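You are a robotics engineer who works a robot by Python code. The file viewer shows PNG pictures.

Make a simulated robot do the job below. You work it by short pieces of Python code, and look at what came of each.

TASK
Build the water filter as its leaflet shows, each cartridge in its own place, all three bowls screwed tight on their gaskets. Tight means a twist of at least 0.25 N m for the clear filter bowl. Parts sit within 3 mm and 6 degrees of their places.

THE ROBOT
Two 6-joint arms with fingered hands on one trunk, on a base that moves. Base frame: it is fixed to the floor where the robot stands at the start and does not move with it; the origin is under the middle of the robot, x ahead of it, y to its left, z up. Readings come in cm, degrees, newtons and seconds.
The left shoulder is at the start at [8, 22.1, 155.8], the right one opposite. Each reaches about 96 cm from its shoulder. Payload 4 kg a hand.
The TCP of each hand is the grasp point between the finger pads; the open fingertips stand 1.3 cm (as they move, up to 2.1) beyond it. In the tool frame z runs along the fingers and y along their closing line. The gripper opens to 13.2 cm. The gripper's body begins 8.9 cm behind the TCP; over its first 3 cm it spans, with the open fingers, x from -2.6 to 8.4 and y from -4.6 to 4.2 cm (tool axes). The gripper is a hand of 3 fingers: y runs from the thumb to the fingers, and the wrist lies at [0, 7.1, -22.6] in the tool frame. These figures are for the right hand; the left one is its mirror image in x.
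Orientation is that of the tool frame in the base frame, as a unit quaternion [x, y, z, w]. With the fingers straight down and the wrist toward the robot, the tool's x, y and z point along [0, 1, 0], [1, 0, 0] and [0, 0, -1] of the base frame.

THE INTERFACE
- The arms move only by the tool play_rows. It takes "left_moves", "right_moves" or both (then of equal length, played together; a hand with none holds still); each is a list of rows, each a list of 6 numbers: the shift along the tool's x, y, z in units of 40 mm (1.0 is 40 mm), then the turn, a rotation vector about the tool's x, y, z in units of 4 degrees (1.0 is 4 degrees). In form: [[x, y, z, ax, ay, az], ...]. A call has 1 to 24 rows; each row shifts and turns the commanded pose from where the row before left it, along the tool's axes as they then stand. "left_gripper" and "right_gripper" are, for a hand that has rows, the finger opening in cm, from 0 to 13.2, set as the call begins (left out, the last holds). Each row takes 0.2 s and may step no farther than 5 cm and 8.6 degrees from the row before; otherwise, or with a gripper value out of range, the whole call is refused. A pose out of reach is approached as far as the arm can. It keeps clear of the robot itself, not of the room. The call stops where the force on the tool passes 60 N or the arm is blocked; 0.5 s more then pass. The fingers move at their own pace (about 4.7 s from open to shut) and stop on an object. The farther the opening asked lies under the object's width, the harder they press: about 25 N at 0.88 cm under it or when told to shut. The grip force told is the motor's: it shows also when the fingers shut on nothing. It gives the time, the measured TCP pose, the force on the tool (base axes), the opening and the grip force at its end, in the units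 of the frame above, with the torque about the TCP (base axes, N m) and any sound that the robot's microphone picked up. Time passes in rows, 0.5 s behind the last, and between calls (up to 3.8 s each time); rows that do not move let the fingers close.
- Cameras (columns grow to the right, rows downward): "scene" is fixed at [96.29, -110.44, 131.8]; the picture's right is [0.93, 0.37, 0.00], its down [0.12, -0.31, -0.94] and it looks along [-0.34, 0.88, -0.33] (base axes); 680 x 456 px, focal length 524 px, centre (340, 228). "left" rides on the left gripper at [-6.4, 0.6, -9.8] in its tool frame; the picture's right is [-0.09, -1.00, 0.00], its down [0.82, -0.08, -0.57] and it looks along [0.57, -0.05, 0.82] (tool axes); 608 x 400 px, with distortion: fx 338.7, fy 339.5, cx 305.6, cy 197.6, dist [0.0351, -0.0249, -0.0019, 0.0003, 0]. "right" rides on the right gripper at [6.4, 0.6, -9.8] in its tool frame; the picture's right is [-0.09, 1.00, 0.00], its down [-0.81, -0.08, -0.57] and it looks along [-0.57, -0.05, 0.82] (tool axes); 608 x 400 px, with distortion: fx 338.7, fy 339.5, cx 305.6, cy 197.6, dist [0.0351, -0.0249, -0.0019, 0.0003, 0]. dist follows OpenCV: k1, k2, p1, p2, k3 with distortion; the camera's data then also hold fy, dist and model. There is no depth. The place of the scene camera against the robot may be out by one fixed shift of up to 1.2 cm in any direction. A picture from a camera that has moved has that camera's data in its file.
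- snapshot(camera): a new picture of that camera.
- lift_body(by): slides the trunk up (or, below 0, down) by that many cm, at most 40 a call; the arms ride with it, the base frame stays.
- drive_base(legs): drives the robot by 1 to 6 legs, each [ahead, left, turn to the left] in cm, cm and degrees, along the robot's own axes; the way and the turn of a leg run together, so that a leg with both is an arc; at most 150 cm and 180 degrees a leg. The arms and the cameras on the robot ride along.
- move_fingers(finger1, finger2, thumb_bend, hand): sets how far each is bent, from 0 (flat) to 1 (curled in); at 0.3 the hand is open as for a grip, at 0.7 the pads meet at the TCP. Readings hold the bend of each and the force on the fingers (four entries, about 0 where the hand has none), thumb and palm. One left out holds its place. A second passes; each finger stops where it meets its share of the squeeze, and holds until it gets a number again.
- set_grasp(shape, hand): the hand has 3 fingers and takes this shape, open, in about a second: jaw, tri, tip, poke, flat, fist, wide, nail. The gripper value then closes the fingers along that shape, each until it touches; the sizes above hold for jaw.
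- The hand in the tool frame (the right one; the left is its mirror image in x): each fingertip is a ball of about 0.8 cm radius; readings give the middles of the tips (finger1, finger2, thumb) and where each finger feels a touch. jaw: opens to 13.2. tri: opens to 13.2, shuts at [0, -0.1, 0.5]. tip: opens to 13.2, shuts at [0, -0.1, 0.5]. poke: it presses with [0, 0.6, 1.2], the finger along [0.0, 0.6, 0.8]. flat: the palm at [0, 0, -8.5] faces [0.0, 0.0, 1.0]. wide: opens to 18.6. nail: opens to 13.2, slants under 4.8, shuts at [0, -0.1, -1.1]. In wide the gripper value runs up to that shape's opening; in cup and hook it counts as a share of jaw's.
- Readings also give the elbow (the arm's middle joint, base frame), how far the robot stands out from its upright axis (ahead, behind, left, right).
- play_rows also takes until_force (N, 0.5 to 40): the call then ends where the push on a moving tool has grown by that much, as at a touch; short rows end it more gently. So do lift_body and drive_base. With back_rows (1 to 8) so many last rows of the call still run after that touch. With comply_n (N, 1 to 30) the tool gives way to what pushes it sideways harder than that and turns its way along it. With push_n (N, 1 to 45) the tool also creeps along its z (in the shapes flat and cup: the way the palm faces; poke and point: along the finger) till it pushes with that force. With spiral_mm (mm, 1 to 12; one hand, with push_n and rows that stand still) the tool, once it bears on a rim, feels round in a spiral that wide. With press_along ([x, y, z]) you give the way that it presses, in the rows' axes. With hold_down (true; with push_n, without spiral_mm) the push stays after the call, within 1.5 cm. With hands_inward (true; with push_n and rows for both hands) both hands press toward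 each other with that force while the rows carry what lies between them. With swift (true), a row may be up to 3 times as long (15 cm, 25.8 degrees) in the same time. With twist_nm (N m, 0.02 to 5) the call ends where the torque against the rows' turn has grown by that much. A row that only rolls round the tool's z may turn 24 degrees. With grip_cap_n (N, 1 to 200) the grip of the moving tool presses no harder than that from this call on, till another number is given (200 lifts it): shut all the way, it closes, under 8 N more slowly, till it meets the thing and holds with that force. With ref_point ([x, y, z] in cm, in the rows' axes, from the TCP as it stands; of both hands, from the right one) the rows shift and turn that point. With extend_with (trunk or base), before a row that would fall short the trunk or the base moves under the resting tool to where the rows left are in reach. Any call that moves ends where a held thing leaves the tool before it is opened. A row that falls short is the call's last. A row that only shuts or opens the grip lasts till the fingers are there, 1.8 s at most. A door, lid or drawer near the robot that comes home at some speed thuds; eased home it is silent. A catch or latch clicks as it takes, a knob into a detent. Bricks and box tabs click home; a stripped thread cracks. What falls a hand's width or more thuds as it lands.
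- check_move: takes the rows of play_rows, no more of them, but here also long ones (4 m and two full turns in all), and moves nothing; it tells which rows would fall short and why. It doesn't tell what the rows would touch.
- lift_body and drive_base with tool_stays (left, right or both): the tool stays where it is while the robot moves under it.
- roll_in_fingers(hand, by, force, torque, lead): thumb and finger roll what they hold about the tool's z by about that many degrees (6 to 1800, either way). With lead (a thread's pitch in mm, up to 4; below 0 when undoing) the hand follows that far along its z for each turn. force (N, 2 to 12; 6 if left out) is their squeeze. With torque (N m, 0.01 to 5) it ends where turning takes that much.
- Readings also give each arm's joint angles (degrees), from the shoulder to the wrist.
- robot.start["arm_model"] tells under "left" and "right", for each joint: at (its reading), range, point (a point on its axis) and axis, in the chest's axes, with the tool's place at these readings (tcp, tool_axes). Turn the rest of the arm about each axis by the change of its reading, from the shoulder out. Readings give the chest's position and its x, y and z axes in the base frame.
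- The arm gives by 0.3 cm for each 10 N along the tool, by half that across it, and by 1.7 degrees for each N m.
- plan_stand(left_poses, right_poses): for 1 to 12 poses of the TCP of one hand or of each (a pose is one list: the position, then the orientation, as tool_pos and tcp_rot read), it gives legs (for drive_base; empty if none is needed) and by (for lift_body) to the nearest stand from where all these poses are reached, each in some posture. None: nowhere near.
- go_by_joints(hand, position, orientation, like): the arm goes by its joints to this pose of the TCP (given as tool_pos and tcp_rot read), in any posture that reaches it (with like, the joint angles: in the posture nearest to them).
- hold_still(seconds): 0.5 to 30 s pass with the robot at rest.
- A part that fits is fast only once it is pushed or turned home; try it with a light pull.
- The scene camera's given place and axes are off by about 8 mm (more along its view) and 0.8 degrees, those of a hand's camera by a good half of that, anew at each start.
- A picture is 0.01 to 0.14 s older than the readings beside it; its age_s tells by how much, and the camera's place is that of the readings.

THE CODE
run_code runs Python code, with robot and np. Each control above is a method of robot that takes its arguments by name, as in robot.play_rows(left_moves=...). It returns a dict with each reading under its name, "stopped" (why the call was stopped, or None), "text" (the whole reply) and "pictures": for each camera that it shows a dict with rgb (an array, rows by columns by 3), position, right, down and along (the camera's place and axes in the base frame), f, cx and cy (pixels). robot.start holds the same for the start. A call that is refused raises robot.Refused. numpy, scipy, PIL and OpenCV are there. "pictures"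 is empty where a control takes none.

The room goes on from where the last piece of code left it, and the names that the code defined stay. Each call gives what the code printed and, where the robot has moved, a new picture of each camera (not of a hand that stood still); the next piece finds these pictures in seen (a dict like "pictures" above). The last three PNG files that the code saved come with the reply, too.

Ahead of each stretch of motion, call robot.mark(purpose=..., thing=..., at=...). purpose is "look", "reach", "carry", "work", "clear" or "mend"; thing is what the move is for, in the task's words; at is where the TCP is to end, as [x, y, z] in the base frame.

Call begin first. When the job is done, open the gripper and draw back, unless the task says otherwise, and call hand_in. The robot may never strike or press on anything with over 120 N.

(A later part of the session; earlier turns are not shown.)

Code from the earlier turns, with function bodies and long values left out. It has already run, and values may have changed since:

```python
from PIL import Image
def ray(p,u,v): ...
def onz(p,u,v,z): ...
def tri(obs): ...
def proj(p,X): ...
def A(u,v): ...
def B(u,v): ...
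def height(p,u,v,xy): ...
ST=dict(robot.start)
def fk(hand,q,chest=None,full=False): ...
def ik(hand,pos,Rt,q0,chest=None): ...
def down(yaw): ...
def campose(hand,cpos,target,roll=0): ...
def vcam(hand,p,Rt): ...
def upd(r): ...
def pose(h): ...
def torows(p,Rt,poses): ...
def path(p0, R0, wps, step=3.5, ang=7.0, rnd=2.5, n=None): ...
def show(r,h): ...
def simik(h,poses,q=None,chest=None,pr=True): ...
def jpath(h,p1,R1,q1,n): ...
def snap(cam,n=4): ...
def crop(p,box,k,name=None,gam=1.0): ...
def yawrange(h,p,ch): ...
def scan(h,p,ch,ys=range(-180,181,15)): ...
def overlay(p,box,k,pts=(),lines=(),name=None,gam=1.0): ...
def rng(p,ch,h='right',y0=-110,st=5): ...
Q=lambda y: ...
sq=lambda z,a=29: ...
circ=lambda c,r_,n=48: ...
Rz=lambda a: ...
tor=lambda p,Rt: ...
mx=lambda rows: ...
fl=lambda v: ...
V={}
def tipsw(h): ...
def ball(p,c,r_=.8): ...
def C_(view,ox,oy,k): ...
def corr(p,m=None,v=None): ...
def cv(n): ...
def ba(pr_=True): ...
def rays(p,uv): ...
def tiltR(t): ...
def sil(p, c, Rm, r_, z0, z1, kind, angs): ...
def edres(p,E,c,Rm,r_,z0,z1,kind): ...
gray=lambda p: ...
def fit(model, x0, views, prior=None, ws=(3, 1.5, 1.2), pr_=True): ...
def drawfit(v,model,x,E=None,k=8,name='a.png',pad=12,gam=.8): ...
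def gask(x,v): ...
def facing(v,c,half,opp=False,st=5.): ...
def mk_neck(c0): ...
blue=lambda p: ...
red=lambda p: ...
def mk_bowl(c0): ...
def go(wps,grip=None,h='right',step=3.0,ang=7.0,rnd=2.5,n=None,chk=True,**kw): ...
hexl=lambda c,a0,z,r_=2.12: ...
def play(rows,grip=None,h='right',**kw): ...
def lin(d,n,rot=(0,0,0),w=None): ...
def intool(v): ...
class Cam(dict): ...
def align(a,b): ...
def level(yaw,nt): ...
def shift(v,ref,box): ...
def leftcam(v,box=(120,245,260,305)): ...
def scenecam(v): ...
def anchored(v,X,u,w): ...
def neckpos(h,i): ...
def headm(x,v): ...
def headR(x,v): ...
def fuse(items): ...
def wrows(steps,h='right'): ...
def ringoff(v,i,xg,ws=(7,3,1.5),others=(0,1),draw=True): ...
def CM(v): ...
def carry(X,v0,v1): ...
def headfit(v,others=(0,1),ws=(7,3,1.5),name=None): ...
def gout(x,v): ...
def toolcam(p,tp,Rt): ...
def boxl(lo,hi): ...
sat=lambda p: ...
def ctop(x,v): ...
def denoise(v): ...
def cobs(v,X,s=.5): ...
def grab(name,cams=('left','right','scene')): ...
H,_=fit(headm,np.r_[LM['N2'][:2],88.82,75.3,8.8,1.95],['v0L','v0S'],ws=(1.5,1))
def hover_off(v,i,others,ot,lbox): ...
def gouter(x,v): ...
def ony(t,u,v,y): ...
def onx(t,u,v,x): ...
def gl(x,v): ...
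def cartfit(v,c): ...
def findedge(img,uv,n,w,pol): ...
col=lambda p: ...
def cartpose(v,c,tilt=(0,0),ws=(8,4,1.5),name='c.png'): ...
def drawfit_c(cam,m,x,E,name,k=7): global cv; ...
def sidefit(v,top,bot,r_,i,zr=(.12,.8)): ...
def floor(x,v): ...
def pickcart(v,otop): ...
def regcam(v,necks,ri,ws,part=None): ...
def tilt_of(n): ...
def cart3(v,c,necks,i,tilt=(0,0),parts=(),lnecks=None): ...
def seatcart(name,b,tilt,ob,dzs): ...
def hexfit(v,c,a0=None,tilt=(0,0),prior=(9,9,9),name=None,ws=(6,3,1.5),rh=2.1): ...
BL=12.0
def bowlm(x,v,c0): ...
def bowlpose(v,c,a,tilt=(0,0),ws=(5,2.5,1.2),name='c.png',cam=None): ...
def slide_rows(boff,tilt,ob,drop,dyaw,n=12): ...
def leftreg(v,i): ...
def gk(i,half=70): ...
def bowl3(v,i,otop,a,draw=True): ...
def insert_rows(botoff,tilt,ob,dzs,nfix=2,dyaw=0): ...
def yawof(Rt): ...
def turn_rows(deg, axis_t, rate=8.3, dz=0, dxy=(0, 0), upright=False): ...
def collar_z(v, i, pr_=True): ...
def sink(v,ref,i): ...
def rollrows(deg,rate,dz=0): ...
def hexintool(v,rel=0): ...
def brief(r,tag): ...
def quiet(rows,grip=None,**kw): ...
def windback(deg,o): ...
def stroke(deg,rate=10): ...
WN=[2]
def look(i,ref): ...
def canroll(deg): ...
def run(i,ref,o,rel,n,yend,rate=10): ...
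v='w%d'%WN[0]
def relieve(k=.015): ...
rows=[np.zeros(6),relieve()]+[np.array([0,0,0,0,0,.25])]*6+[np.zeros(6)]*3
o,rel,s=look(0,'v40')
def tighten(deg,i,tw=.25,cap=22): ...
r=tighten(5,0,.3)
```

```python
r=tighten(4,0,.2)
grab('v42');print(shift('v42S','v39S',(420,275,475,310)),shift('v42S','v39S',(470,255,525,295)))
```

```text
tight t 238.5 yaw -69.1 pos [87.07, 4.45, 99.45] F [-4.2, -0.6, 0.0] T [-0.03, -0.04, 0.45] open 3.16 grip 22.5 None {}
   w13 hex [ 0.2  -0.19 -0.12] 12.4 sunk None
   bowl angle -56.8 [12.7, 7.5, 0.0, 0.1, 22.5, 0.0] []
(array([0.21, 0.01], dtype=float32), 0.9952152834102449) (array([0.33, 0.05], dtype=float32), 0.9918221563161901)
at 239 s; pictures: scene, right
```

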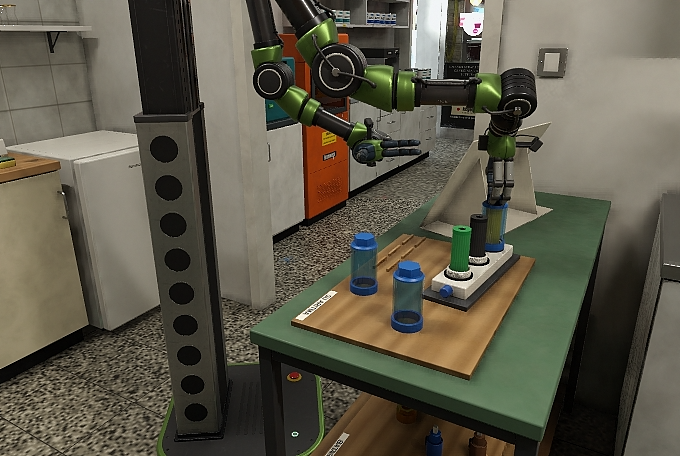

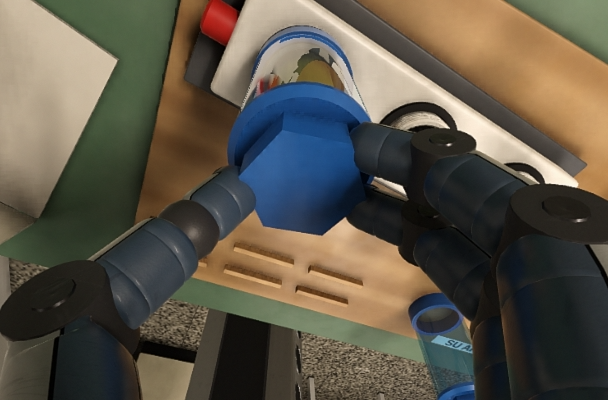

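```python
p,Rt=pose('right')
robot.mark(purpose='clear',thing='clear filter bowl',at=fl(p+[0,0,3.5]))
r=quiet([np.zeros(6)]+wrows([[0,0,.6],[0,0,1.2],[0,0,1.2],[0,0,.6]]),5.2);brief(r,'clear')
grab('v43');print(shift('v43S','v39S',(420,275,475,310)),shift('v43S','v39S',(470,255,525,295)))
C0=np.array(ST['chest position']);CA=np.array(ST['chest axes']).T
for d in([-6,0],[-7,0],[-7,3],[-8,2]):
    ch=(C0+[d[0],d[1],0],CA);print(d,[rng(np.r_[neckpos(H,i)[:2],z],ch,st=2) for i in(1,2) for z in(100.1,99.4)],rng((76.5,-28.5,95),ch),rng((64.4,-17.7,95),ch))
crop(V['v43L'],(130,110,360,280),5,'b.png',.7)
```

```text
clear t 241.6 yaw -69.6 pos [87.38, 4.59, 103.13] F [0.4, 0.0, -0.2] T [0.01, 0.02, 0.02] open 5.12 grip 0.0 None {}
(array([ 0.19, -0.  ], dtype=float32), 0.9949084568582007) (array([0.28, 0.  ], dtype=float32), 0.9924983180241068)
[-6, 0] [[-162, 40], [-162, -2], [-172, -46], [-172, -42]] [-190, -50] [-180, -65]
[-7, 0] [[-162, -18], [-162, -24], [-172, -40], [-172, -34]] [-190, -45] [-180, -65]
[-7, 3] [[-166, -10], [-166, -20], [-174, -44], [-174, -38]] [-195, 40] [-185, -70]
[-8, 2] [[-164, -30], [-164, -36], [-174, -32], [-174, 40]] [-190, 40] [-180, -70]
at 242 s; pictures: scene, right, b.png
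```

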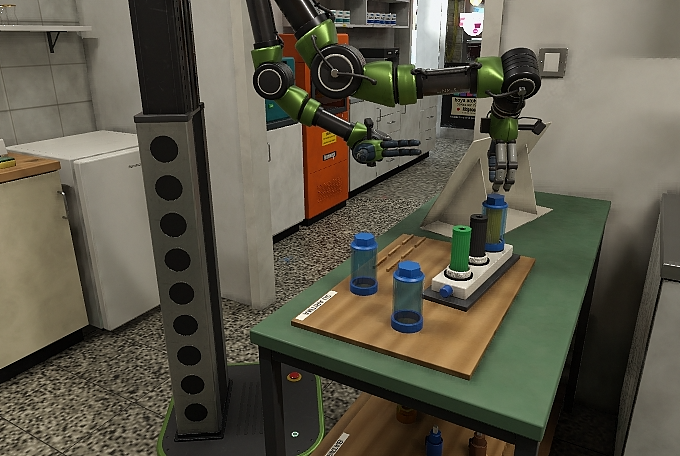

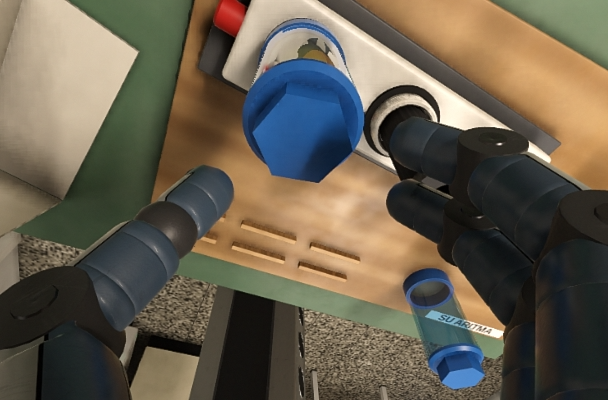

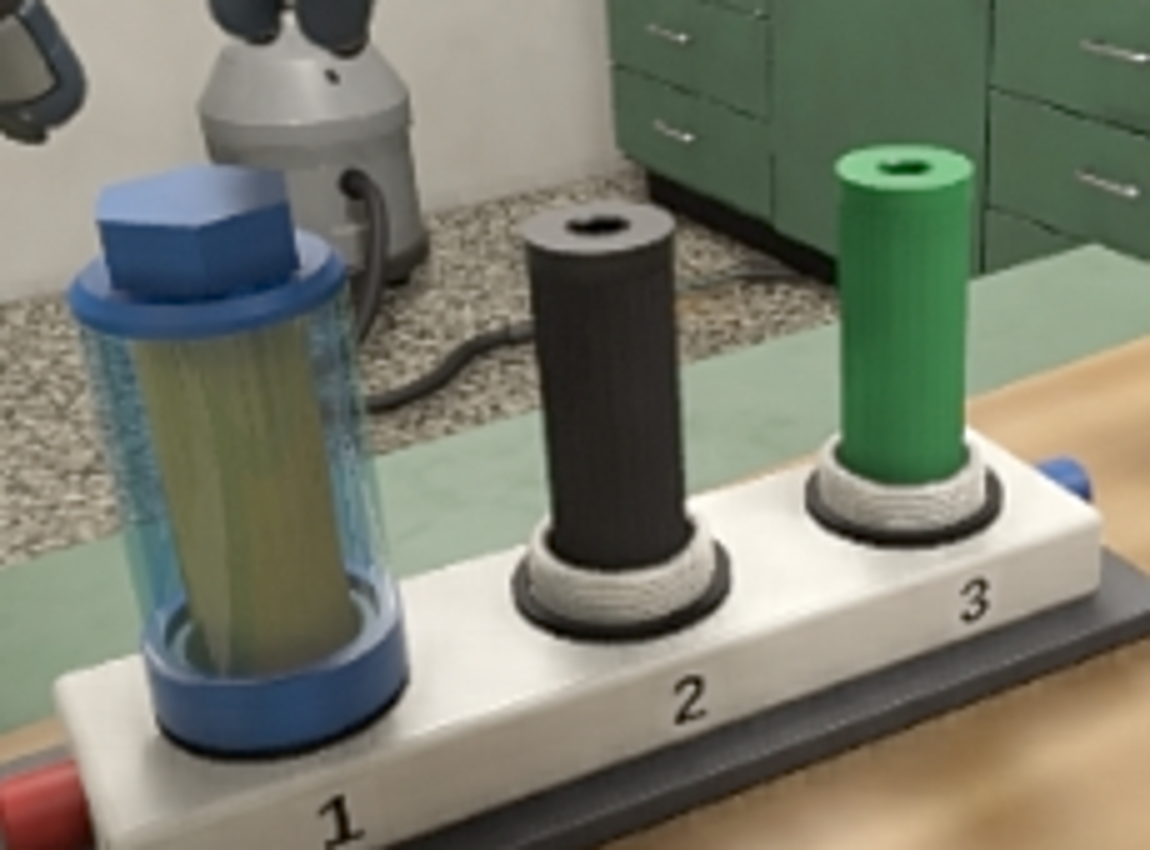

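```python
Bc=np.array([76.47,-28.48,95.2])
robot.mark(purpose='reach',thing='clear filter bowl',at=fl(Bc))
r=upd(robot.drive_base(legs=[[-5.82,2.89,0]]));show(r,'right');print(r['robot x, y, heading'],r['chest position'])
r=go([(Bc+[.8,5,7],down(-97)),(Bc+[0,0,2.4],down(-98.5))],step=3.2)
grab('v44');p,Rt=pose('right')
x,b,otop,ob=bowlpose('v44R',Bc,-8.5,ws=(12,6,3,1.2))
```

```text
t 243.5 stopped: None | pos [81.09, 4.51, 103.09] rot [0.984, 0.177, -0.001, 0.003] F [0.7, -0.5, 1.2] T [0.02, 0.02, -0.02] open 5.12 grip 0.0 q [13.3, 26.1, 0.0, 69.5, 39.9, -98.9, 87.9]
[13.19, 1.93, 26.4] [13.81, 2.1, 158.39]
t 247.0 stopped: None | pos [76.39, -28.34, 97.66] rot [0.997, -0.074, 0.003, 0.0] F [0.0, -0.5, 0.0] T [0.04, -0.05, 0.0] open 5.12 grip 0.1 q [51.7, 18.0, 0.0, 72.5, 39.0, -100.9, 77.1]
{"right joints allow a turn about the tool's z of": [90.0, -30.0]}
bowl [ 76.35 -28.39  95.12   0.35   0.82  -8.59] n 112 med 0.19 | tool top [-0.03 -0.04  2.58] bottom [-0.28 -0.08 14.58] flat-vs-hand -0.1
at 247 s; pictures: scene, right, left, c.png
```

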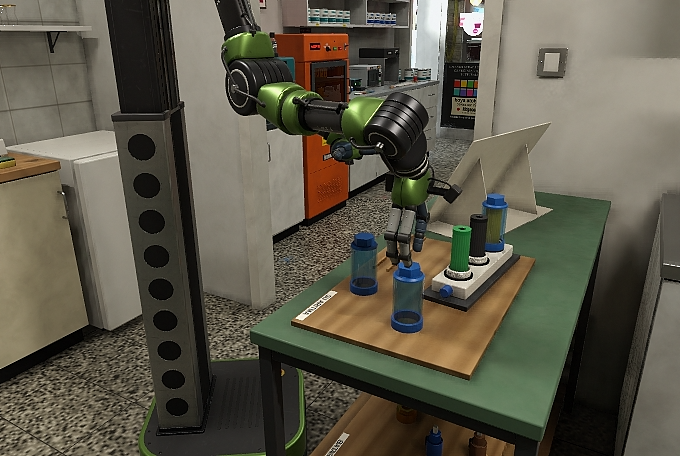

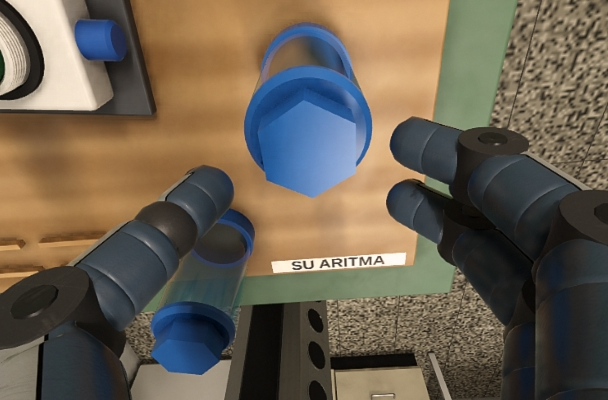

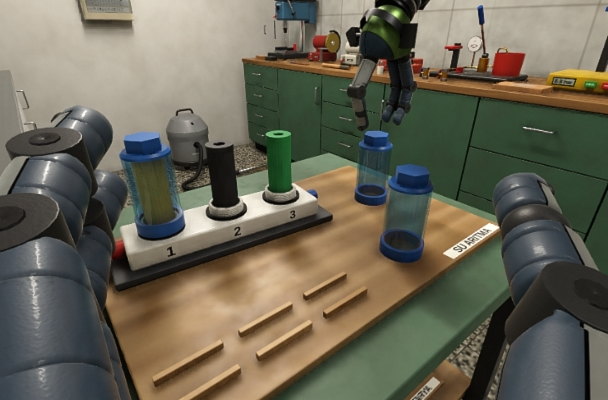

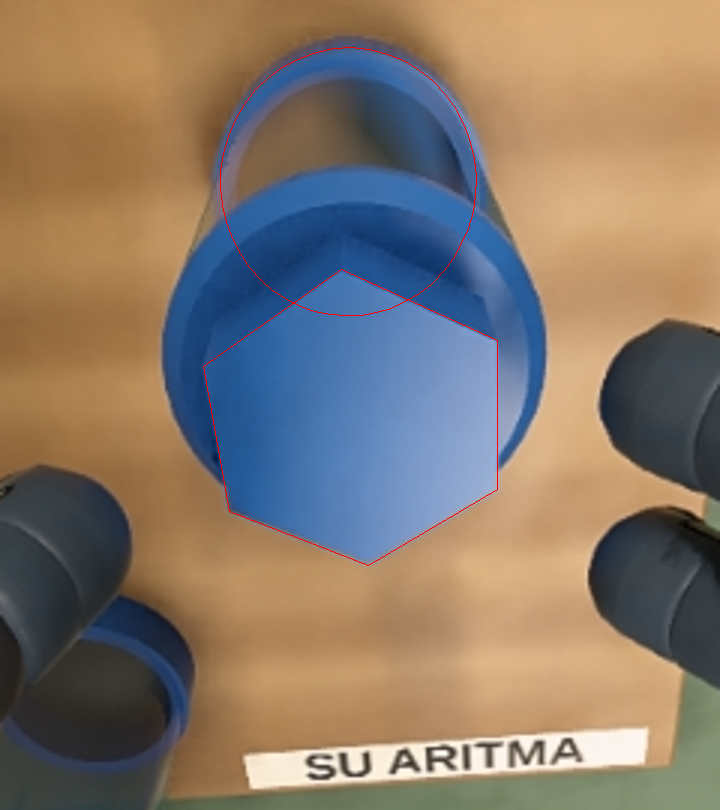

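```python
H[0]+=.055
REFN='v44L';REFL=regcam(REFN,(),1.92,(3,1.5,1),[1,2])
def leftreg(v,i):
    u,w=proj(REFL,neckpos(H,i)+[-3.4,.9,-3])[0];box=(int(u-32),int(w-6),int(u+32),int(w+24))
    s,cc=shift(v,REFN,box);d=Cam(REFL);d['rgb']=V[v]['rgb'];d['cx']+=s[0];d['cy']+=s[1];print('left shift',s,round(cc,2));return d
for i in(1,2):
    N=neckpos(H,i);sidefit(REFL,N+[0,0,8.4],N-[0,0,1.6],1.72,i,(.3,.9));sidefit('v44S',N+[0,0,8.4],N-[0,0,1.6],1.72,i,(.3,.9))
def pickbowl(v,otop,a):
    r=play(lin(otop-[-.06,0,-.1],4,w=[.8,1.1,.9,.4]))
    r=play(np.zeros((3,6)),grip=0,grip_cap_n=15);assert 3<r['right_opening']<3.7
    grab(v);p,Rt=pose('right');x,b,otop,ob=bowlpose(v+'R',p+Rt@[-.08,.05,-.15],a,ws=(4,2,1.2))
    assert np.abs(x[3:5]).max()<2.2;return x,b,otop,ob
x,b,otop,ob=pickbowl('v45',otop,-8.6)
p,Rt=pose('right');N=neckpos(H,1)
robot.mark(purpose='carry',thing='clear filter bowl',at=fl(N+[0,0,11.2]))
Rd=level(-75,(otop-ob)/BL);tg=N+[0,0,9.5]-Rd@ob
r=go([(p+[0,0,4],down(-100)),(p+[1.5,5,16.2],down(-106)),(tg+[-1.2,-4,1.0],down(-82)),(tg,Rd)],step=2.6,rnd=3.5)
grab('v46');p,Rt=pose('right');x,b,otop,ob=bowlpose('v46R',p+Rt@otop,-75-30.5,ws=(3,2,1.2))
print('bottom-neck',b-N)
crop(V['v46L'],(110,20,310,250),4,'a.png',.8)
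```

```text
fit [-0.   -0.02 -0.  ] n 77 med 0.08
side dir [-0.53 -0.85  0.  ] bottom 0.04 top 0.01
side dir [ 0.99  0.1  -0.  ] bottom 0.31 top -0.08
side dir [-0.67 -0.74  0.  ] bottom -0.02 top 0.04
side dir [ 0.99  0.13 -0.  ] bottom 0.0 top 0.01
t 248.4 stopped: None | pos [76.21, -28.33, 95.05] rot [0.997, -0.074, 0.003, 0.0] F [0.1, 0.1, 0.0] T [0.0, 0.01, -0.01] open 5.12 grip 0.0 q [51.7, 18.6, 0.0, 67.3, 38.5, -97.2, 74.1]
tips [[1.26, 3.4, 0.52], [-1.12, 3.37, 0.56], [-0.01, -3.59, 0.4]] ff [0.0, 0.0, 0.1, 0.0, 0.0, 0.1] {"right joints allow a turn about the tool's z of": [90.0, -40.0]}
t 250.2 stopped: None | pos [76.23, -28.32, 95.05] rot [0.997, -0.074, 0.003, 0.001] F [-0.5, 0.2, -0.3] T [-0.07, 0.04, 0.01] open 3.19 grip 14.8 q [51.6, 18.5, 0.0, 67.3, 38.4, -97.1, 74.2]
tips [[1.28, 2.47, 0.52], [-1.16, 2.44, 0.59], [0.03, -2.34, 0.34]] ff [7.5, 8.2, 0.2, 0.0, 15.0, 0.1] {'left_mean force': [0.1, -0.02, 0.18], 'right_mean force': [-0.16, -0.18, 0.0], 'right_touch': [[1.21, 1.99, 0.56], [-0.8, 2.11, 0.85], [-0.07, -1.68, 0.4]], "right joints allow a turn about the tool's z of": [90.0, -40.0]}
bowl [ 76.41 -28.51  95.28   1.3    0.01  -8.02] n 108 med 0.12 | tool top [ 0.12  0.17 -0.23] bottom [ 0.01 -0.12 11.77] flat-vs-hand 0.5
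t 254.1 stopped: None | pos [85.01, -3.68, 109.88] rot [0.992, 0.129, 0.005, 0.007] F [0.2, 0.1, -1.1] T [0.0, 0.01, 0.03] open 3.17 grip 14.8 q [22.3, 29.9, 0.0, 74.8, 40.7, -107.7, 90.8]
{'right_touch': [[1.14, 2.09, 0.56], [-0.88, 2.03, 0.72], [-0.01, -1.63, 0.39]], "right joints allow a turn about the tool's z of": [80.0, -10.0]}
bowl [  85.2    -3.82  110.18    0.89   -0.07 -104.41] n 99 med 0.1 | tool top [ 0.14  0.17 -0.23] bottom [ 0.1  -0.19 11.77] flat-vs-hand 0.8
bottom-neck [0.2  0.1  9.36]
at 254 s; pictures: scene, right, c.png, a.png
```

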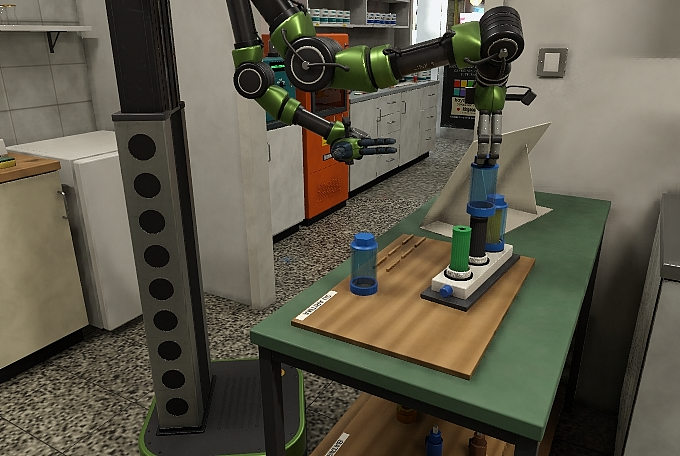

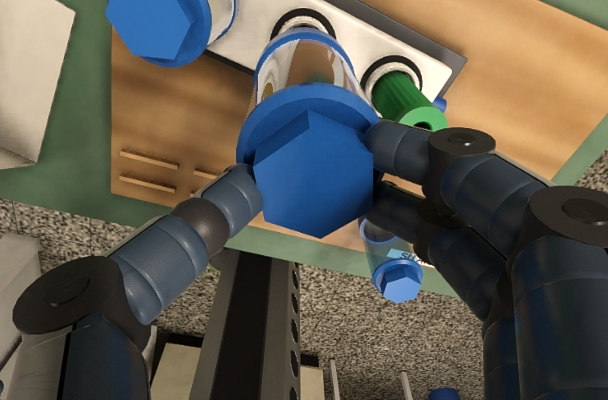

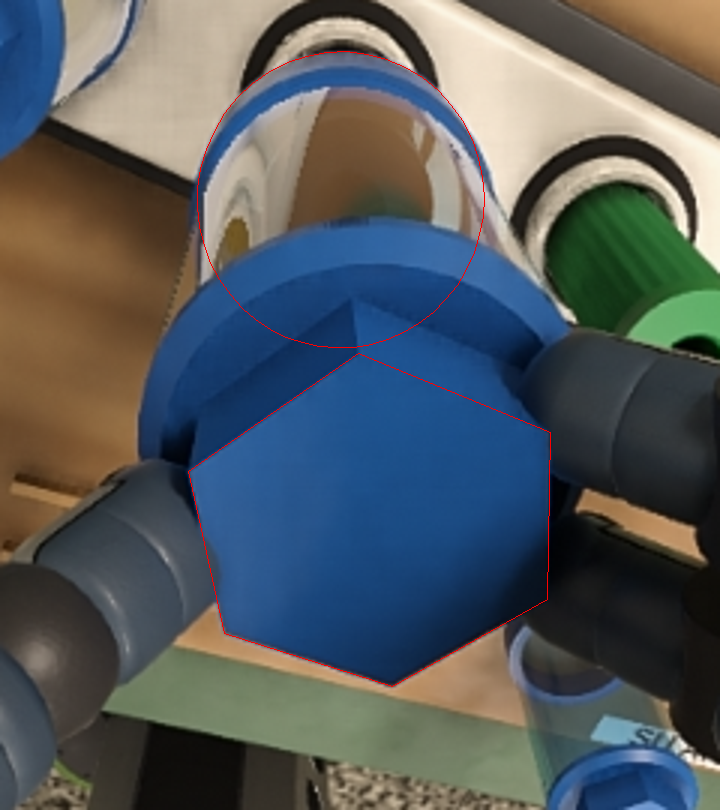

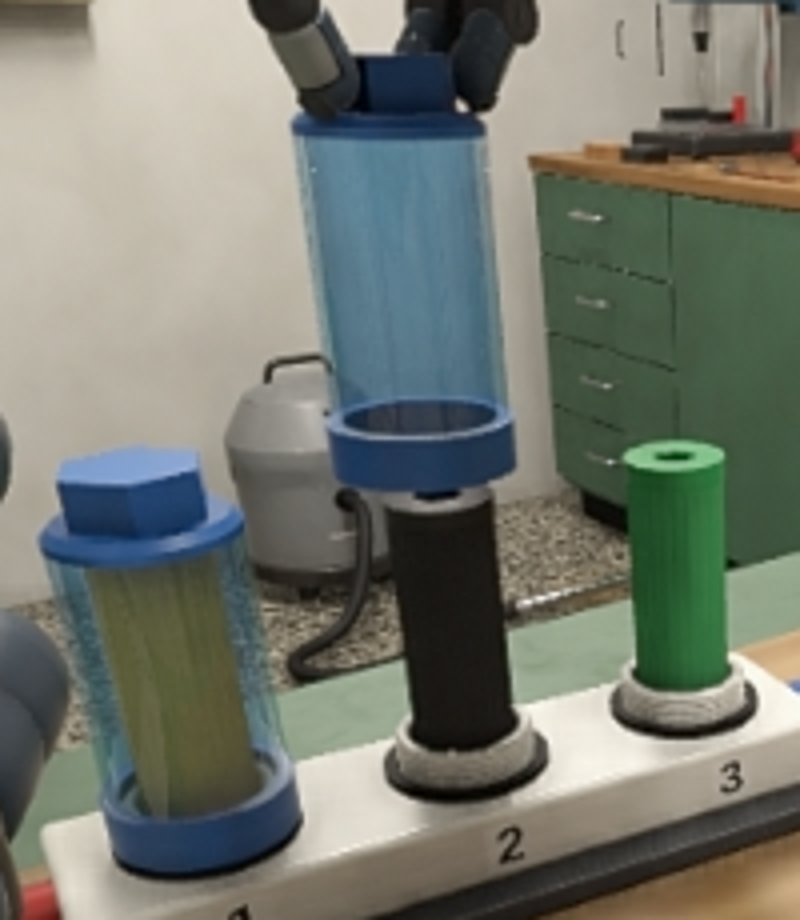

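```python
for dy in(55,50,45,40,35):
    rows=slide_rows([.2,.1],x[3:5],ob,8.5,dy)
    t=robot.check_move(right_moves=rows)['text']
    if t.startswith('every'): break
print(dy);assert t.startswith('every')
r=play(rows,until_force=5)
grab('v47');GO=[np.zeros(2)]*3
x,bR,xs,otop,ob=bowl3('v47',1,otop,yawof(pose('right')[1])-29.3);print('unregistered',pose('right')[0]+pose('right')[1]@ob-N)
crop(V['v47S'],(445,190,515,280),10,'b.png',.8)
crop(V['v47R'],(230,0,400,130),5,'c.png',.8)
```

```text
50
t 257.7 stopped: None | pos [84.83, -3.5, 103.19] rot [0.894, 0.448, 0.009, 0.016] F [-0.2, 0.0, -0.6] T [-0.01, 0.01, 0.03] open 3.1 grip 15.1 q [19.8, 36.6, 0.0, 52.4, 28.0, -115.6, 49.4]
tips [[1.28, 2.47, 0.52], [-1.12, 2.39, 0.56], [0.03, -2.34, 0.34]] ff [6.7, 7.1, 0.0, 0.0, 14.0, 0.1] {'right_touch': [[1.13, 1.87, 0.58], [-0.81, 2.05, 0.83], [0.01, -1.75, 0.45]], 'right hand out of reach, approached as far as the arm can': 'row 10 (row 10: joint 5 at its end (1 is at the shoulder); short by 0.7 cm and 6.0 degrees)', "right joints allow a turn about the tool's z of": [120.0, 0.0]}
bowl [ 85.    -3.54 103.35  -0.46  -0.76 -66.16] n 98 med 0.09 | tool top [ 0.14  0.09 -0.2 ] bottom [ 0.13 -0.16 11.8 ] flat-vs-hand 0.6
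left shift [0.16 0.04] 0.96
bottom-neck: right cam [0.1  0.17 2.53] side cams [0.21 0.06 2.62] tilts [-0.46 -0.76] [-0.7  -1.49]
unregistered [0.14 0.08 2.53]
at 258 s; pictures: scene, right, a.png, b.png, c.png
```

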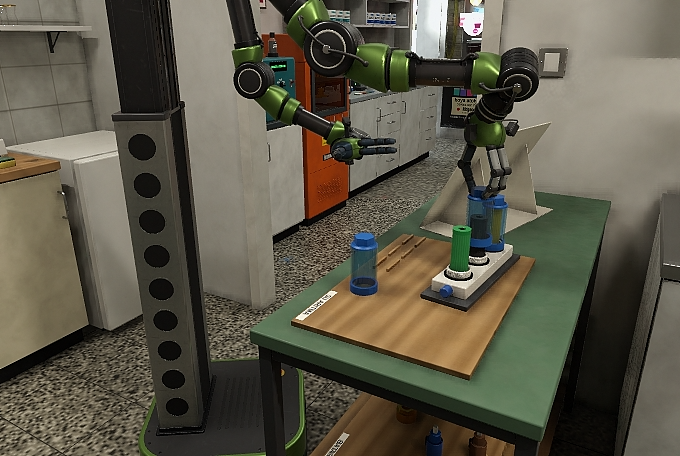

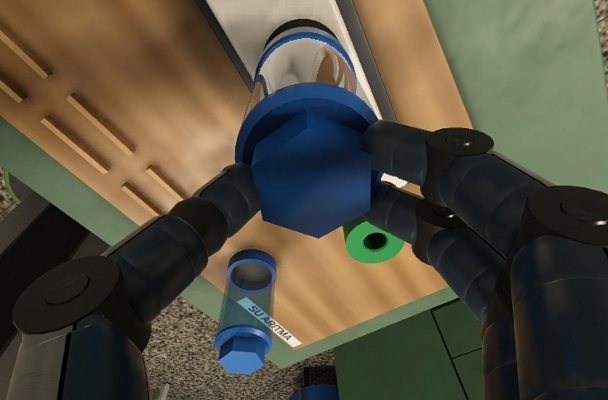

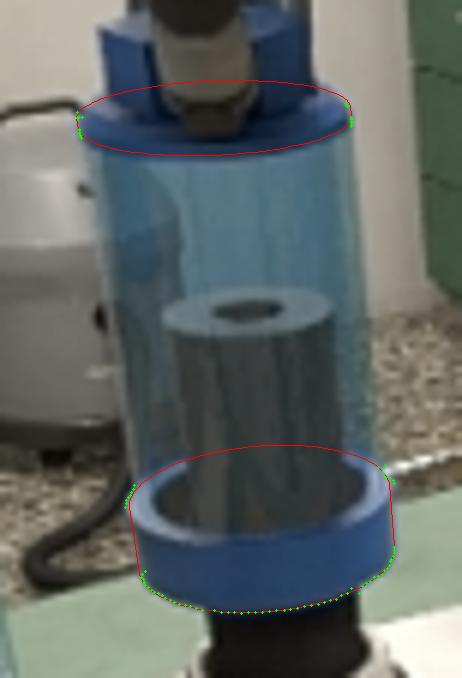

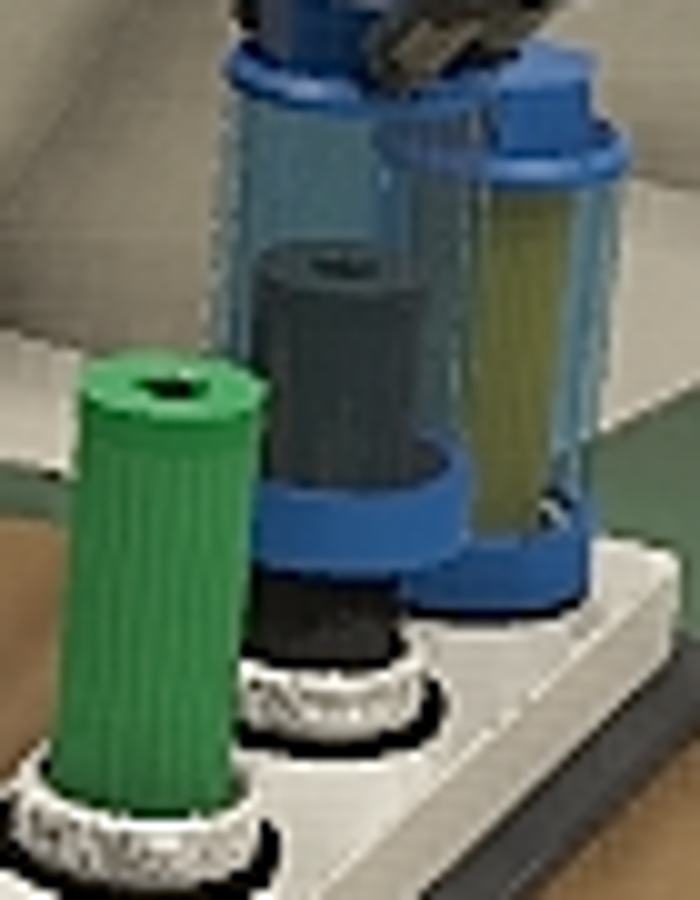

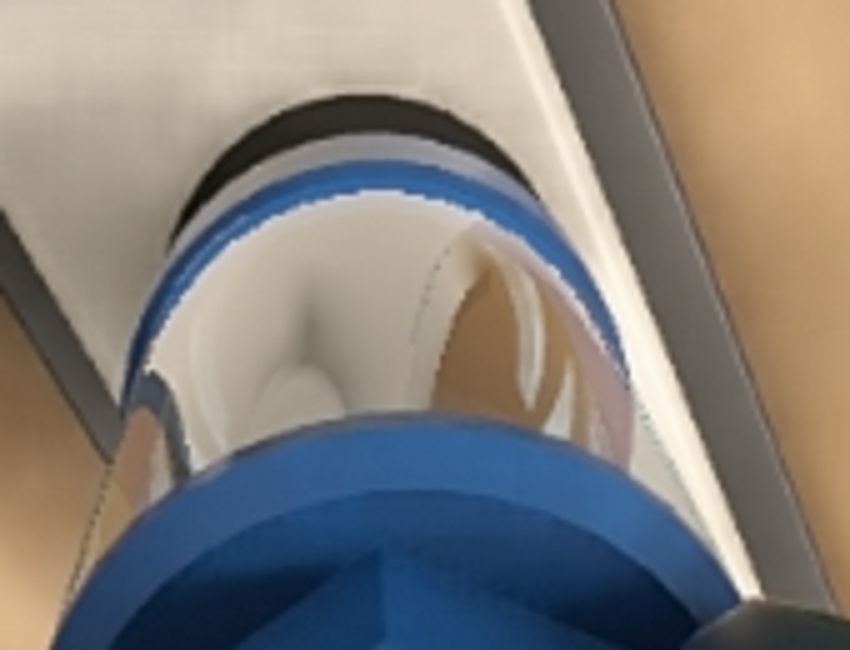

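```python
print(robot.check_move(right_moves=[[0.]*6])['text'],tipsw('right'))
rows=insert_rows([.14,.1],[-.5,-.9],ob,[.4,.55,.5,.3],nfix=4,dyaw=-1.5)
t=robot.check_move(right_moves=rows)['text'];print(t[:200]);assert t.startswith('every')
r=play(rows,until_force=4)
grab('v48')
x,bR,xs,otop,ob=bowl3('v48',1,otop,yawof(pose('right')[1])-29.3);print('unregistered',pose('right')[0]+pose('right')[1]@ob-N)
crop(V['v48S'],(445,190,515,280),10,'b.png',.8)
```

```text
every row is in reach
right fingertips at the last pose, as now bent (base frame): [[87.6, -4.2, 102.8], [86.1, -6.0, 102.8], [83.0, -2.3, 102.7]] [[ 87.61  -4.07 102.72]
 [ 86.11  -5.94 102.67]
 [ 83.01  -2.19 102.72]]
every row is in reach
right fingertips at the last pose, as now bent (base frame): [[87.6, -4.4, 101.0], [86.0, -6.3, 101.0], [83.1, -2.4, 101.0]]
t 259.0 stopped: None | pos [84.97, -3.8, 101.5] rot [0.899, 0.437, 0.003, 0.008] F [-0.4, 0.6, -1.4] T [-0.02, 0.02, -0.03] open 3.1 grip 14.2 q [20.3, 38.4, 0.0, 46.3, 28.2, -112.0, 48.6]
tips [[1.28, 2.47, 0.52], [-1.12, 2.39, 0.56], [0.03, -2.34, 0.34]] ff [6.7, 7.1, 0.1, 0.1, 14.2, 0.0] {'right_touch': [[1.05, 1.97, 0.52], [-0.78, 2.09, 0.74], [-0.01, -1.72, 0.38]], "right joints allow a turn about the tool's z of": [120.0, -20.0]}
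bowl [ 85.21  -3.73 101.71  -0.17  -0.04 -67.6 ] n 101 med 0.11 | tool top [ 0.13  0.13 -0.2 ] bottom [ 0.12 -0.05 11.79] flat-vs-hand 0.5
left shift [0.12 0.06] 0.95
bottom-neck: right cam [0.15 0.11 0.89] side cams [ 0.28 -0.03  0.9 ] tilts [-0.17 -0.04] [-0.48 -0.62]
unregistered [ 0.2  -0.05  0.89]
at 259 s; pictures: scene, right, a.png, b.png
```

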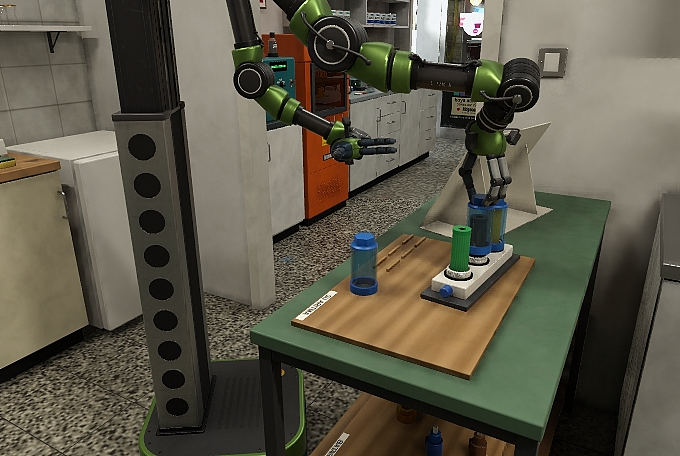

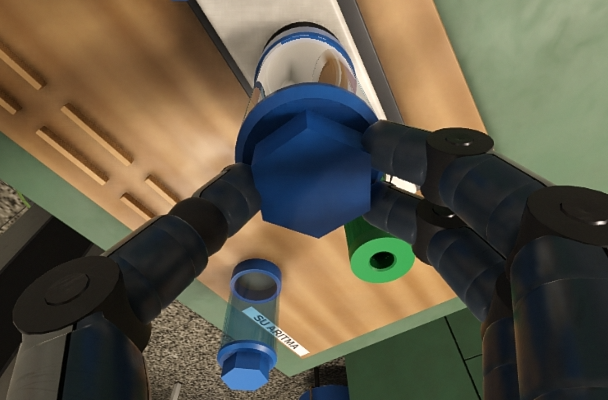

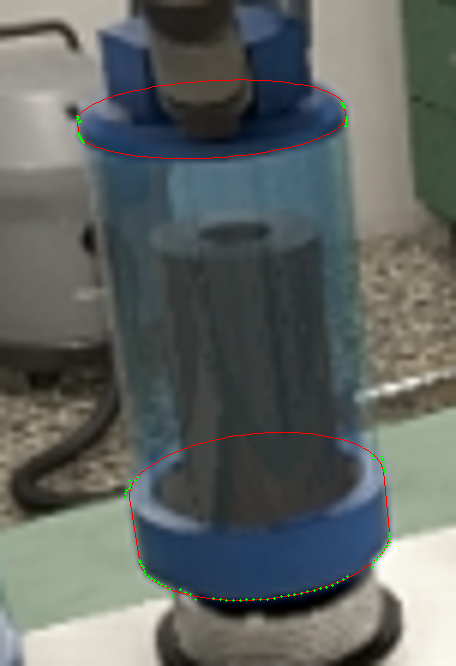

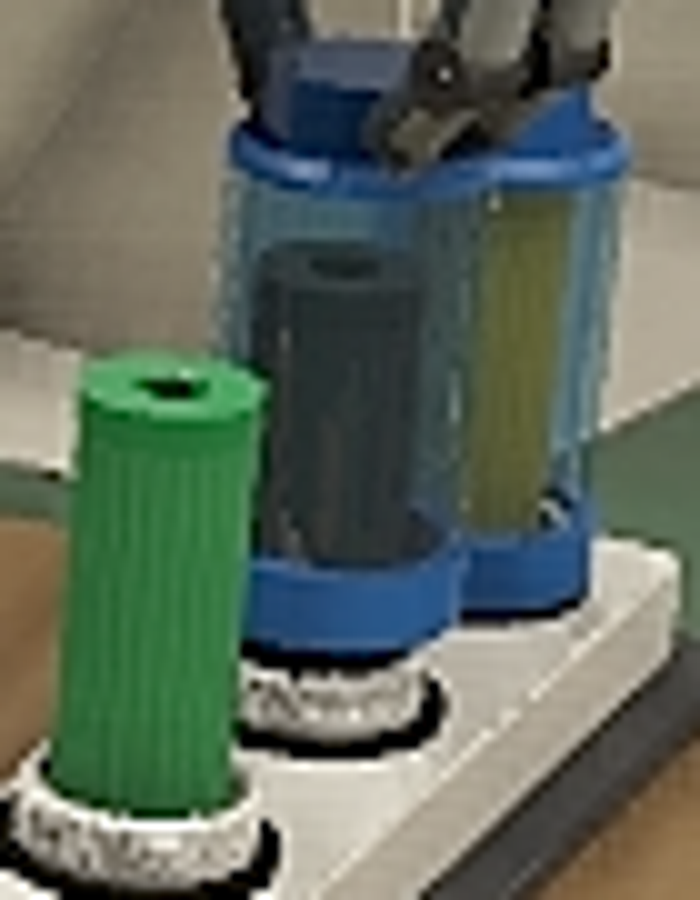

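```python
z0=pose('right')[0][2]
rows=insert_rows([.14,.03],[-.2,-.1],ob,[.2,.3,.25,.2,.2,.2,.2,.2,.2],dyaw=2)
t=robot.check_move(right_moves=rows)['text'];assert t.startswith('every'),t
r=play(rows,until_force=4)
grab('v49');x,bR,xs,otop,ob=bowl3('v49',1,otop,yawof(pose('right')[1])-29.5)
assert bR[2]<-.42 and np.abs(x[3:5]).max()<1.3
rows=turn_rows(yawof(pose('right')[1])+159,otop*[1,1,0]+[.04,0,0])
t=robot.check_move(right_moves=rows)['text'];assert t.startswith('every'),t
robot.mark(purpose='work',thing='clear filter bowl',at=fl(pose('right')[0]-[0,0,.6]))
r=quiet(rows,push_n=4,twist_nm=.25);brief(r,'turn')
o,rel,s=look(1,'v49')
```

```text
t 261.4 stopped: stopped in row 9 (right hand): the force on the tool changed by as much as was asked; the commanded pose now lies on the row's line, as far along as the tool got | pos [84.84, -3.89, 99.97] rot [0.892, 0.451, 0.002, 0.008] F [-1.3, -0.6, 0.4] T [0.01, 0.04, -0.03] open 3.09 grip 14.9 q [20.2, 40.0, 0.0, 40.8, 26.8, -109.6, 45.0]
tips [[1.2, 2.41, 0.54], [-1.12, 2.39, 0.56], [0.01, -2.37, 0.35]] ff [7.1, 8.9, 0.1, 0.0, 15.9, 0.0] {'right_touch': [[1.06, 1.85, 0.44], [-0.93, 2.04, 0.75], [-0.03, -1.73, 0.44]], "right joints allow a turn about the tool's z of": [120.0, -220.0], 'stopped in row 9 (right hand)': "the force on the tool changed by as much as was asked; the commanded pose now lies on the row's line, as far along as the tool got"}
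bowl [ 85.05  -3.77 100.27   0.43  -0.34 -65.64] n 96 med 0.12 | tool top [ 0.14  0.03 -0.24] bottom [ 0.3  -0.16 11.76] flat-vs-hand 0.7
left shift [0.08 0.2 ] 0.95
bottom-neck: right cam [ 0.12  0.16 -0.55] side cams [ 0.25 -0.14 -0.79] tilts [ 0.43 -0.34] [ 0.08 -0.85]
turn t 265.3 yaw -159.1 pos [85.06, -3.54, 100.03] F [-0.7, 1.0, 3.4] T [0.03, 0.0, 0.05] open 3.09 grip 15.2 None {}
   w14 hex [ 0.14  0.03 -0.21] 1.3 sunk (0.059, 0.98)
at 265 s; pictures: scene, right, a.png
```

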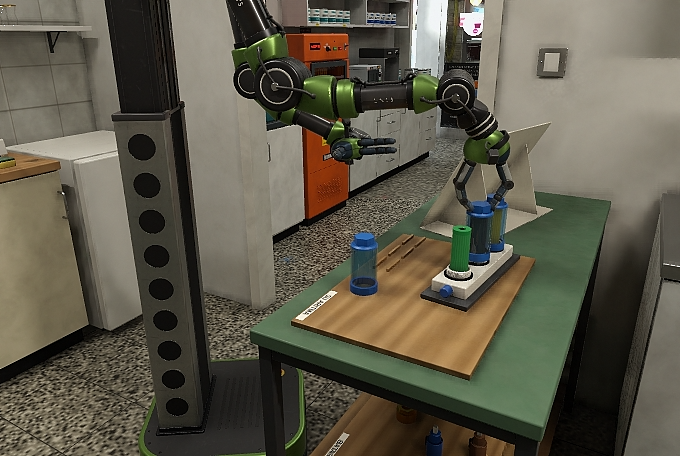

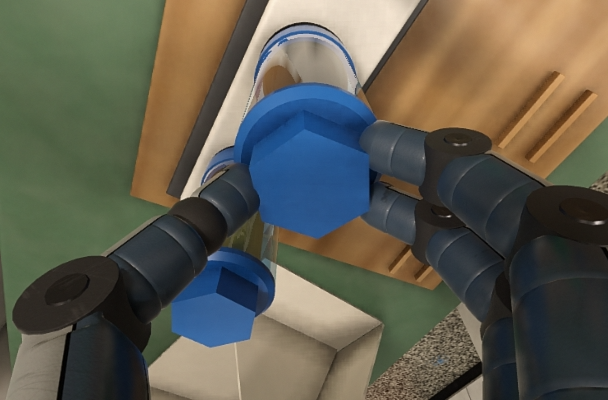

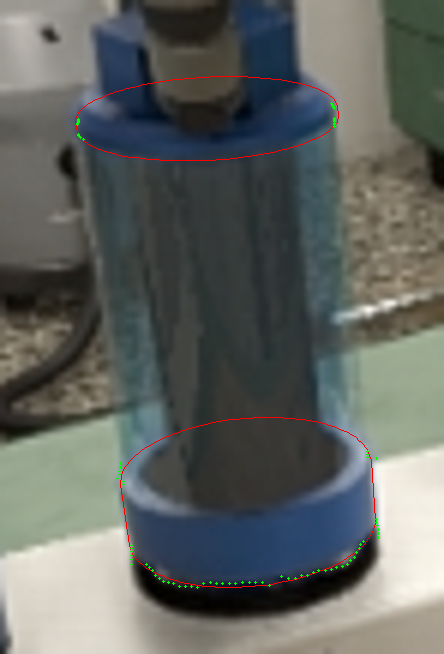

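```python
TGT=np.array([.03,-.02,-.17])
def windback(deg,o):
    p,Rt=pose('right');R2=Rz(6)@align(Rt[:,2],np.array([0,0,-1.]))@Rt
    d=np.clip(o-TGT+(Rt.T@np.array(ST['right_ft_force']))*[.015,.015,.03],-.25,.25)
    rows=[np.zeros(6)]+torows(p,Rt,[(p+Rt@d,R2)])+rollrows(-(deg-6),16)
    t=robot.check_move(right_moves=[fl(x) for x in rows])['text'];assert t.startswith('every'),t
    r=quiet(rows,4.8);brief(r,'back');return r
o,rel=run(1,'v49',o,rel,4,-159,10)
```

```text
back t 269.0 yaw -37.4 pos [84.93, -3.76, 99.84] F [-0.3, 0.3, -0.6] T [-0.02, -0.02, -0.01] open 4.75 grip 0.1 None {}
turn t 273.3 yaw -159.1 pos [84.93, -3.76, 99.83] F [0.8, 0.0, -2.8] T [-0.09, 0.19, 0.06] open 3.27 grip 10.3 None {}
   w15 hex [-0.04  0.02 -0.28] -0.1 sunk (0.111, 0.98)
back t 277.2 yaw -39.4 pos [84.88, -3.73, 99.83] F [0.6, -0.4, -0.3] T [0.0, 0.03, 0.0] open 4.76 grip 0.0 None {}
turn t 281.3 yaw -159.0 pos [84.93, -3.72, 99.81] F [-0.3, -1.5, 1.6] T [-0.1, 0.28, 0.04] open 3.17 grip 10.0 None {}
   w16 hex [ 0.02  0.01 -0.22] 0.8 sunk (0.172, 0.96)
back t 284.9 yaw -38.0 pos [84.94, -3.6, 100.02] F [0.0, -0.1, -0.3] T [-0.01, -0.01, 0.06] open 4.72 grip 0.2 None {}
turn t 289.3 yaw -159.0 pos [84.83, -3.88, 99.83] F [2.2, -0.8, 0.6] T [0.0, -0.04, 0.04] open 3.12 grip 9.8 None {}
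   w17 hex [-0.01 -0.06 -0.08] 1.1 sunk (0.233, 0.94)
back t 292.9 yaw -37.6 pos [84.81, -3.85, 99.79] F [1.0, 0.0, -0.5] T [0.0, -0.03, -0.01] open 4.82 grip 0.0 None {}
turn t 297.3 yaw -159.1 pos [85.01, -3.78, 99.63] F [1.7, -0.7, -0.3] T [0.0, 0.09, 0.02] open 3.21 grip 9.8 None {}
   w18 hex [ 0.02 -0.06 -0.15] 0.8 sunk (0.292, 0.93)
at 297 s; pictures: scene
```

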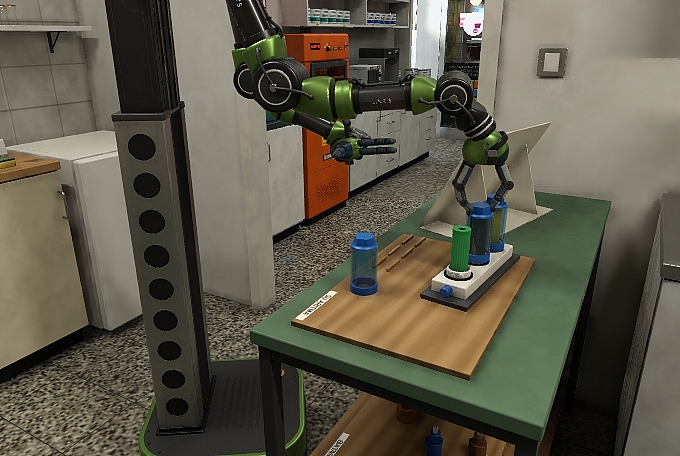

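```python
o,rel=run(1,'v49',o,rel,3,-159,10)
if not ST['stopped']: o,rel=run(1,'v49',o,rel,2,-159,6)
v='w%d'%WN[0]
Image.fromarray(np.hstack([np.array(crop(V[u],(125,180,265,255),6,gam=.6)) for u in('v49L',v+'L')])).save('a.png')
```

```text
back t 300.9 yaw -38.4 pos [85.04, -3.82, 99.64] F [0.8, -1.1, -0.1] T [0.0, 0.0, 0.01] open 4.76 grip 0.0 None {}
turn t 305.3 yaw -159.1 pos [85.01, -3.84, 99.66] F [-0.3, -3.7, -0.6] T [-0.05, 0.16, 0.07] open 3.24 grip 9.9 None {}
   w19 hex [-0.09 -0.04 -0.21] 0.3 sunk (0.355, 0.91)
back t 309.1 yaw -38.7 pos [85.04, -3.56, 99.73] F [-0.1, 0.2, 0.8] T [-0.03, 0.02, 0.01] open 4.73 grip 0.0 None {}
turn t 313.4 yaw -159.1 pos [84.95, -3.82, 99.49] F [1.6, -5.5, 0.6] T [-0.09, 0.17, 0.03] open 3.34 grip 10.4 None {}
   w20 hex [-0.16 -0.06 -0.2 ] -0.3 sunk (0.418, 0.89)
back t 318.2 yaw -39.3 pos [84.98, -3.56, 99.63] F [0.3, 0.4, -0.4] T [0.0, -0.01, 0.01] open 4.84 grip 0.1 None {}
turn t 322.4 yaw -158.9 pos [85.19, -3.91, 99.48] F [2.2, -6.2, -0.7] T [-0.01, 0.03, 0.01] open 3.31 grip 10.4 None {}
   w21 hex [-0.2   0.   -0.18] -0.2 sunk (0.479, 0.87)
back t 327.0 yaw -39.4 pos [85.03, -3.44, 99.64] F [-0.6, -1.1, 0.4] T [-0.03, -0.01, -0.01] open 4.84 grip 0.1 None {}
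turn t 332.9 yaw -158.9 pos [85.06, -3.77, 99.42] F [3.0, -6.6, 0.8] T [-0.04, 0.03, 0.1] open 3.33 grip 9.9 None {}
   w22 hex [-0.17  0.07 -0.14] 0.7 sunk (0.518, 0.83)
back t 337.8 yaw -38.2 pos [84.84, -3.37, 99.47] F [-0.1, 0.1, 0.3] T [-0.01, -0.02, -0.02] open 4.78 grip 0.0 None {}
turn t 340.5 yaw -53.3 pos [84.95, -3.36, 99.39] F [3.6, 1.0, -0.2] T [-0.02, -0.05, 0.06] open 3.29 grip 10.7 stopped in row 5 (right hand): the torque grew by the amount asked; the commanded pose is now the measured one {}
   w23 hex [-0.28  0.24 -0.18] 0.2 sunk (0.528, 0.84)
at 341 s; pictures: scene, right, a.png
```

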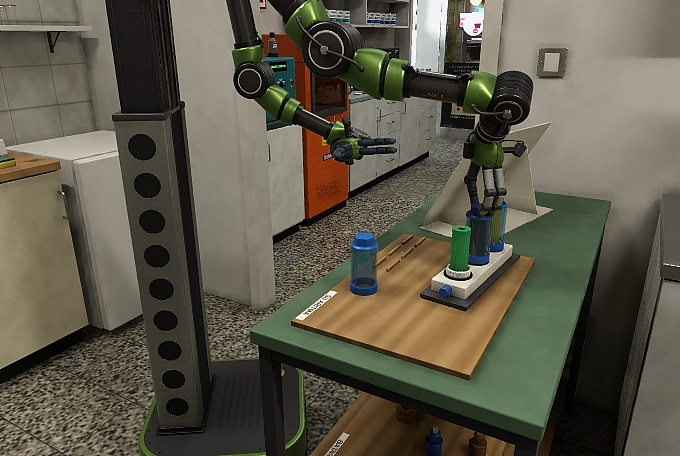

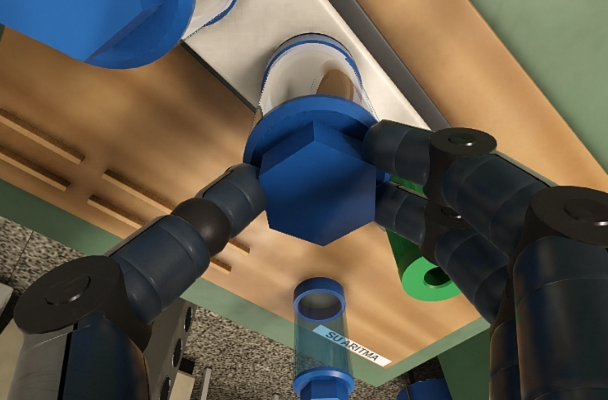

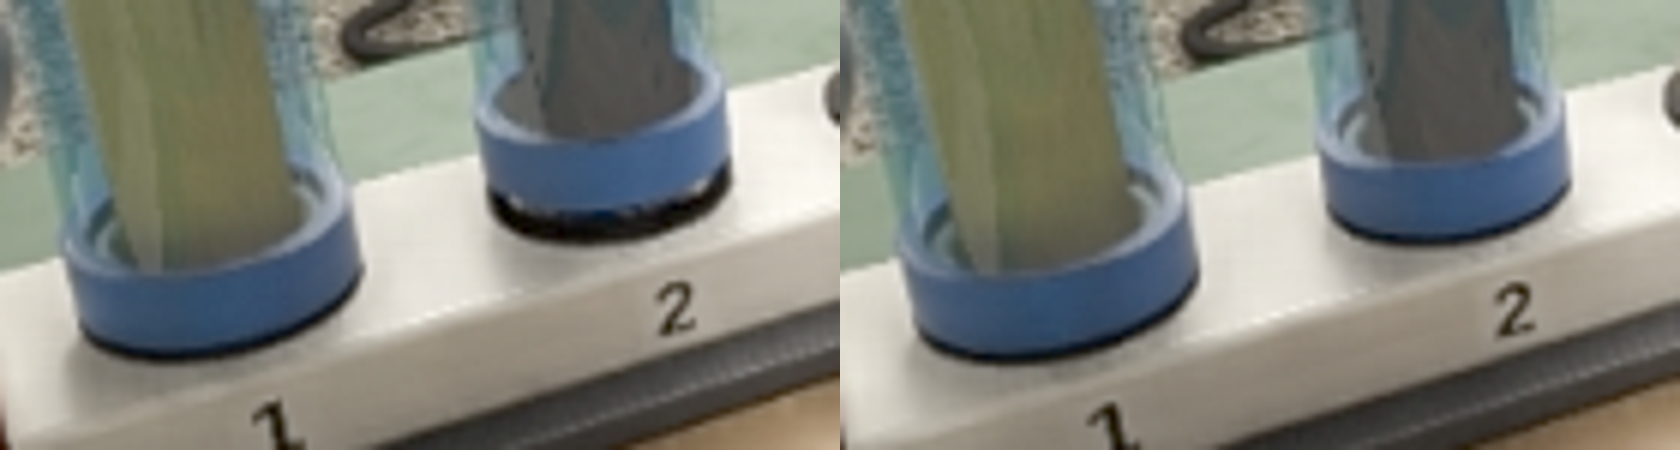

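```python
def tighten(deg,i,o,tw=.3,first=False):
    n=max(2,int(round(deg)));F=np.array(ST['right_ft_force'])
    rows=turn_rows(deg,o*[1,1,0],rate=1.1,dxy=F[:2]*.02)+[np.zeros(6)]*2
    r=quiet(([np.zeros(6)] if first else [])+rows,0 if first else None,twist_nm=tw,grip_cap_n=22);brief(r,'tight')
    o,rel,s=look(i,None);Rt=pose('right')[1];Tz=r['right_torque'][2]-np.cross(Rt@o/100,r['right_ft_force'])[2]
    print('   bowl angle',round(yawof(Rt)+rel,1),'twist about bowl',round(Tz,2),[l for l in r['text'].split('\n') if 'sound' in l or 'hear' in l]);return o,Tz
o,Tz=tighten(8,1,o,.4,True)
if Tz<.36: o,Tz=tighten(float(np.clip((.42-Tz)/.032,2,6)),1,o,.3)
```

```text
tight t 345.0 yaw -60.7 pos [85.12, -3.21, 99.44] F [3.3, 1.6, 0.5] T [-0.09, -0.05, 0.33] open 3.23 grip 21.6 None {}
   w24 hex [-0.05 -0.22 -0.18] 1.0 sunk None
   bowl angle -59.7 twist about bowl 0.34 []
tight t 346.9 yaw -63.2 pos [85.15, -3.21, 99.46] F [-0.6, -1.3, -1.7] T [-0.1, -0.03, 0.38] open 3.23 grip 21.6 None {}
   w25 hex [-0.1  -0.19 -0.16] 2.7 sunk None
   bowl angle -60.5 twist about bowl 0.38 []
at 347 s; pictures: scene, right
```

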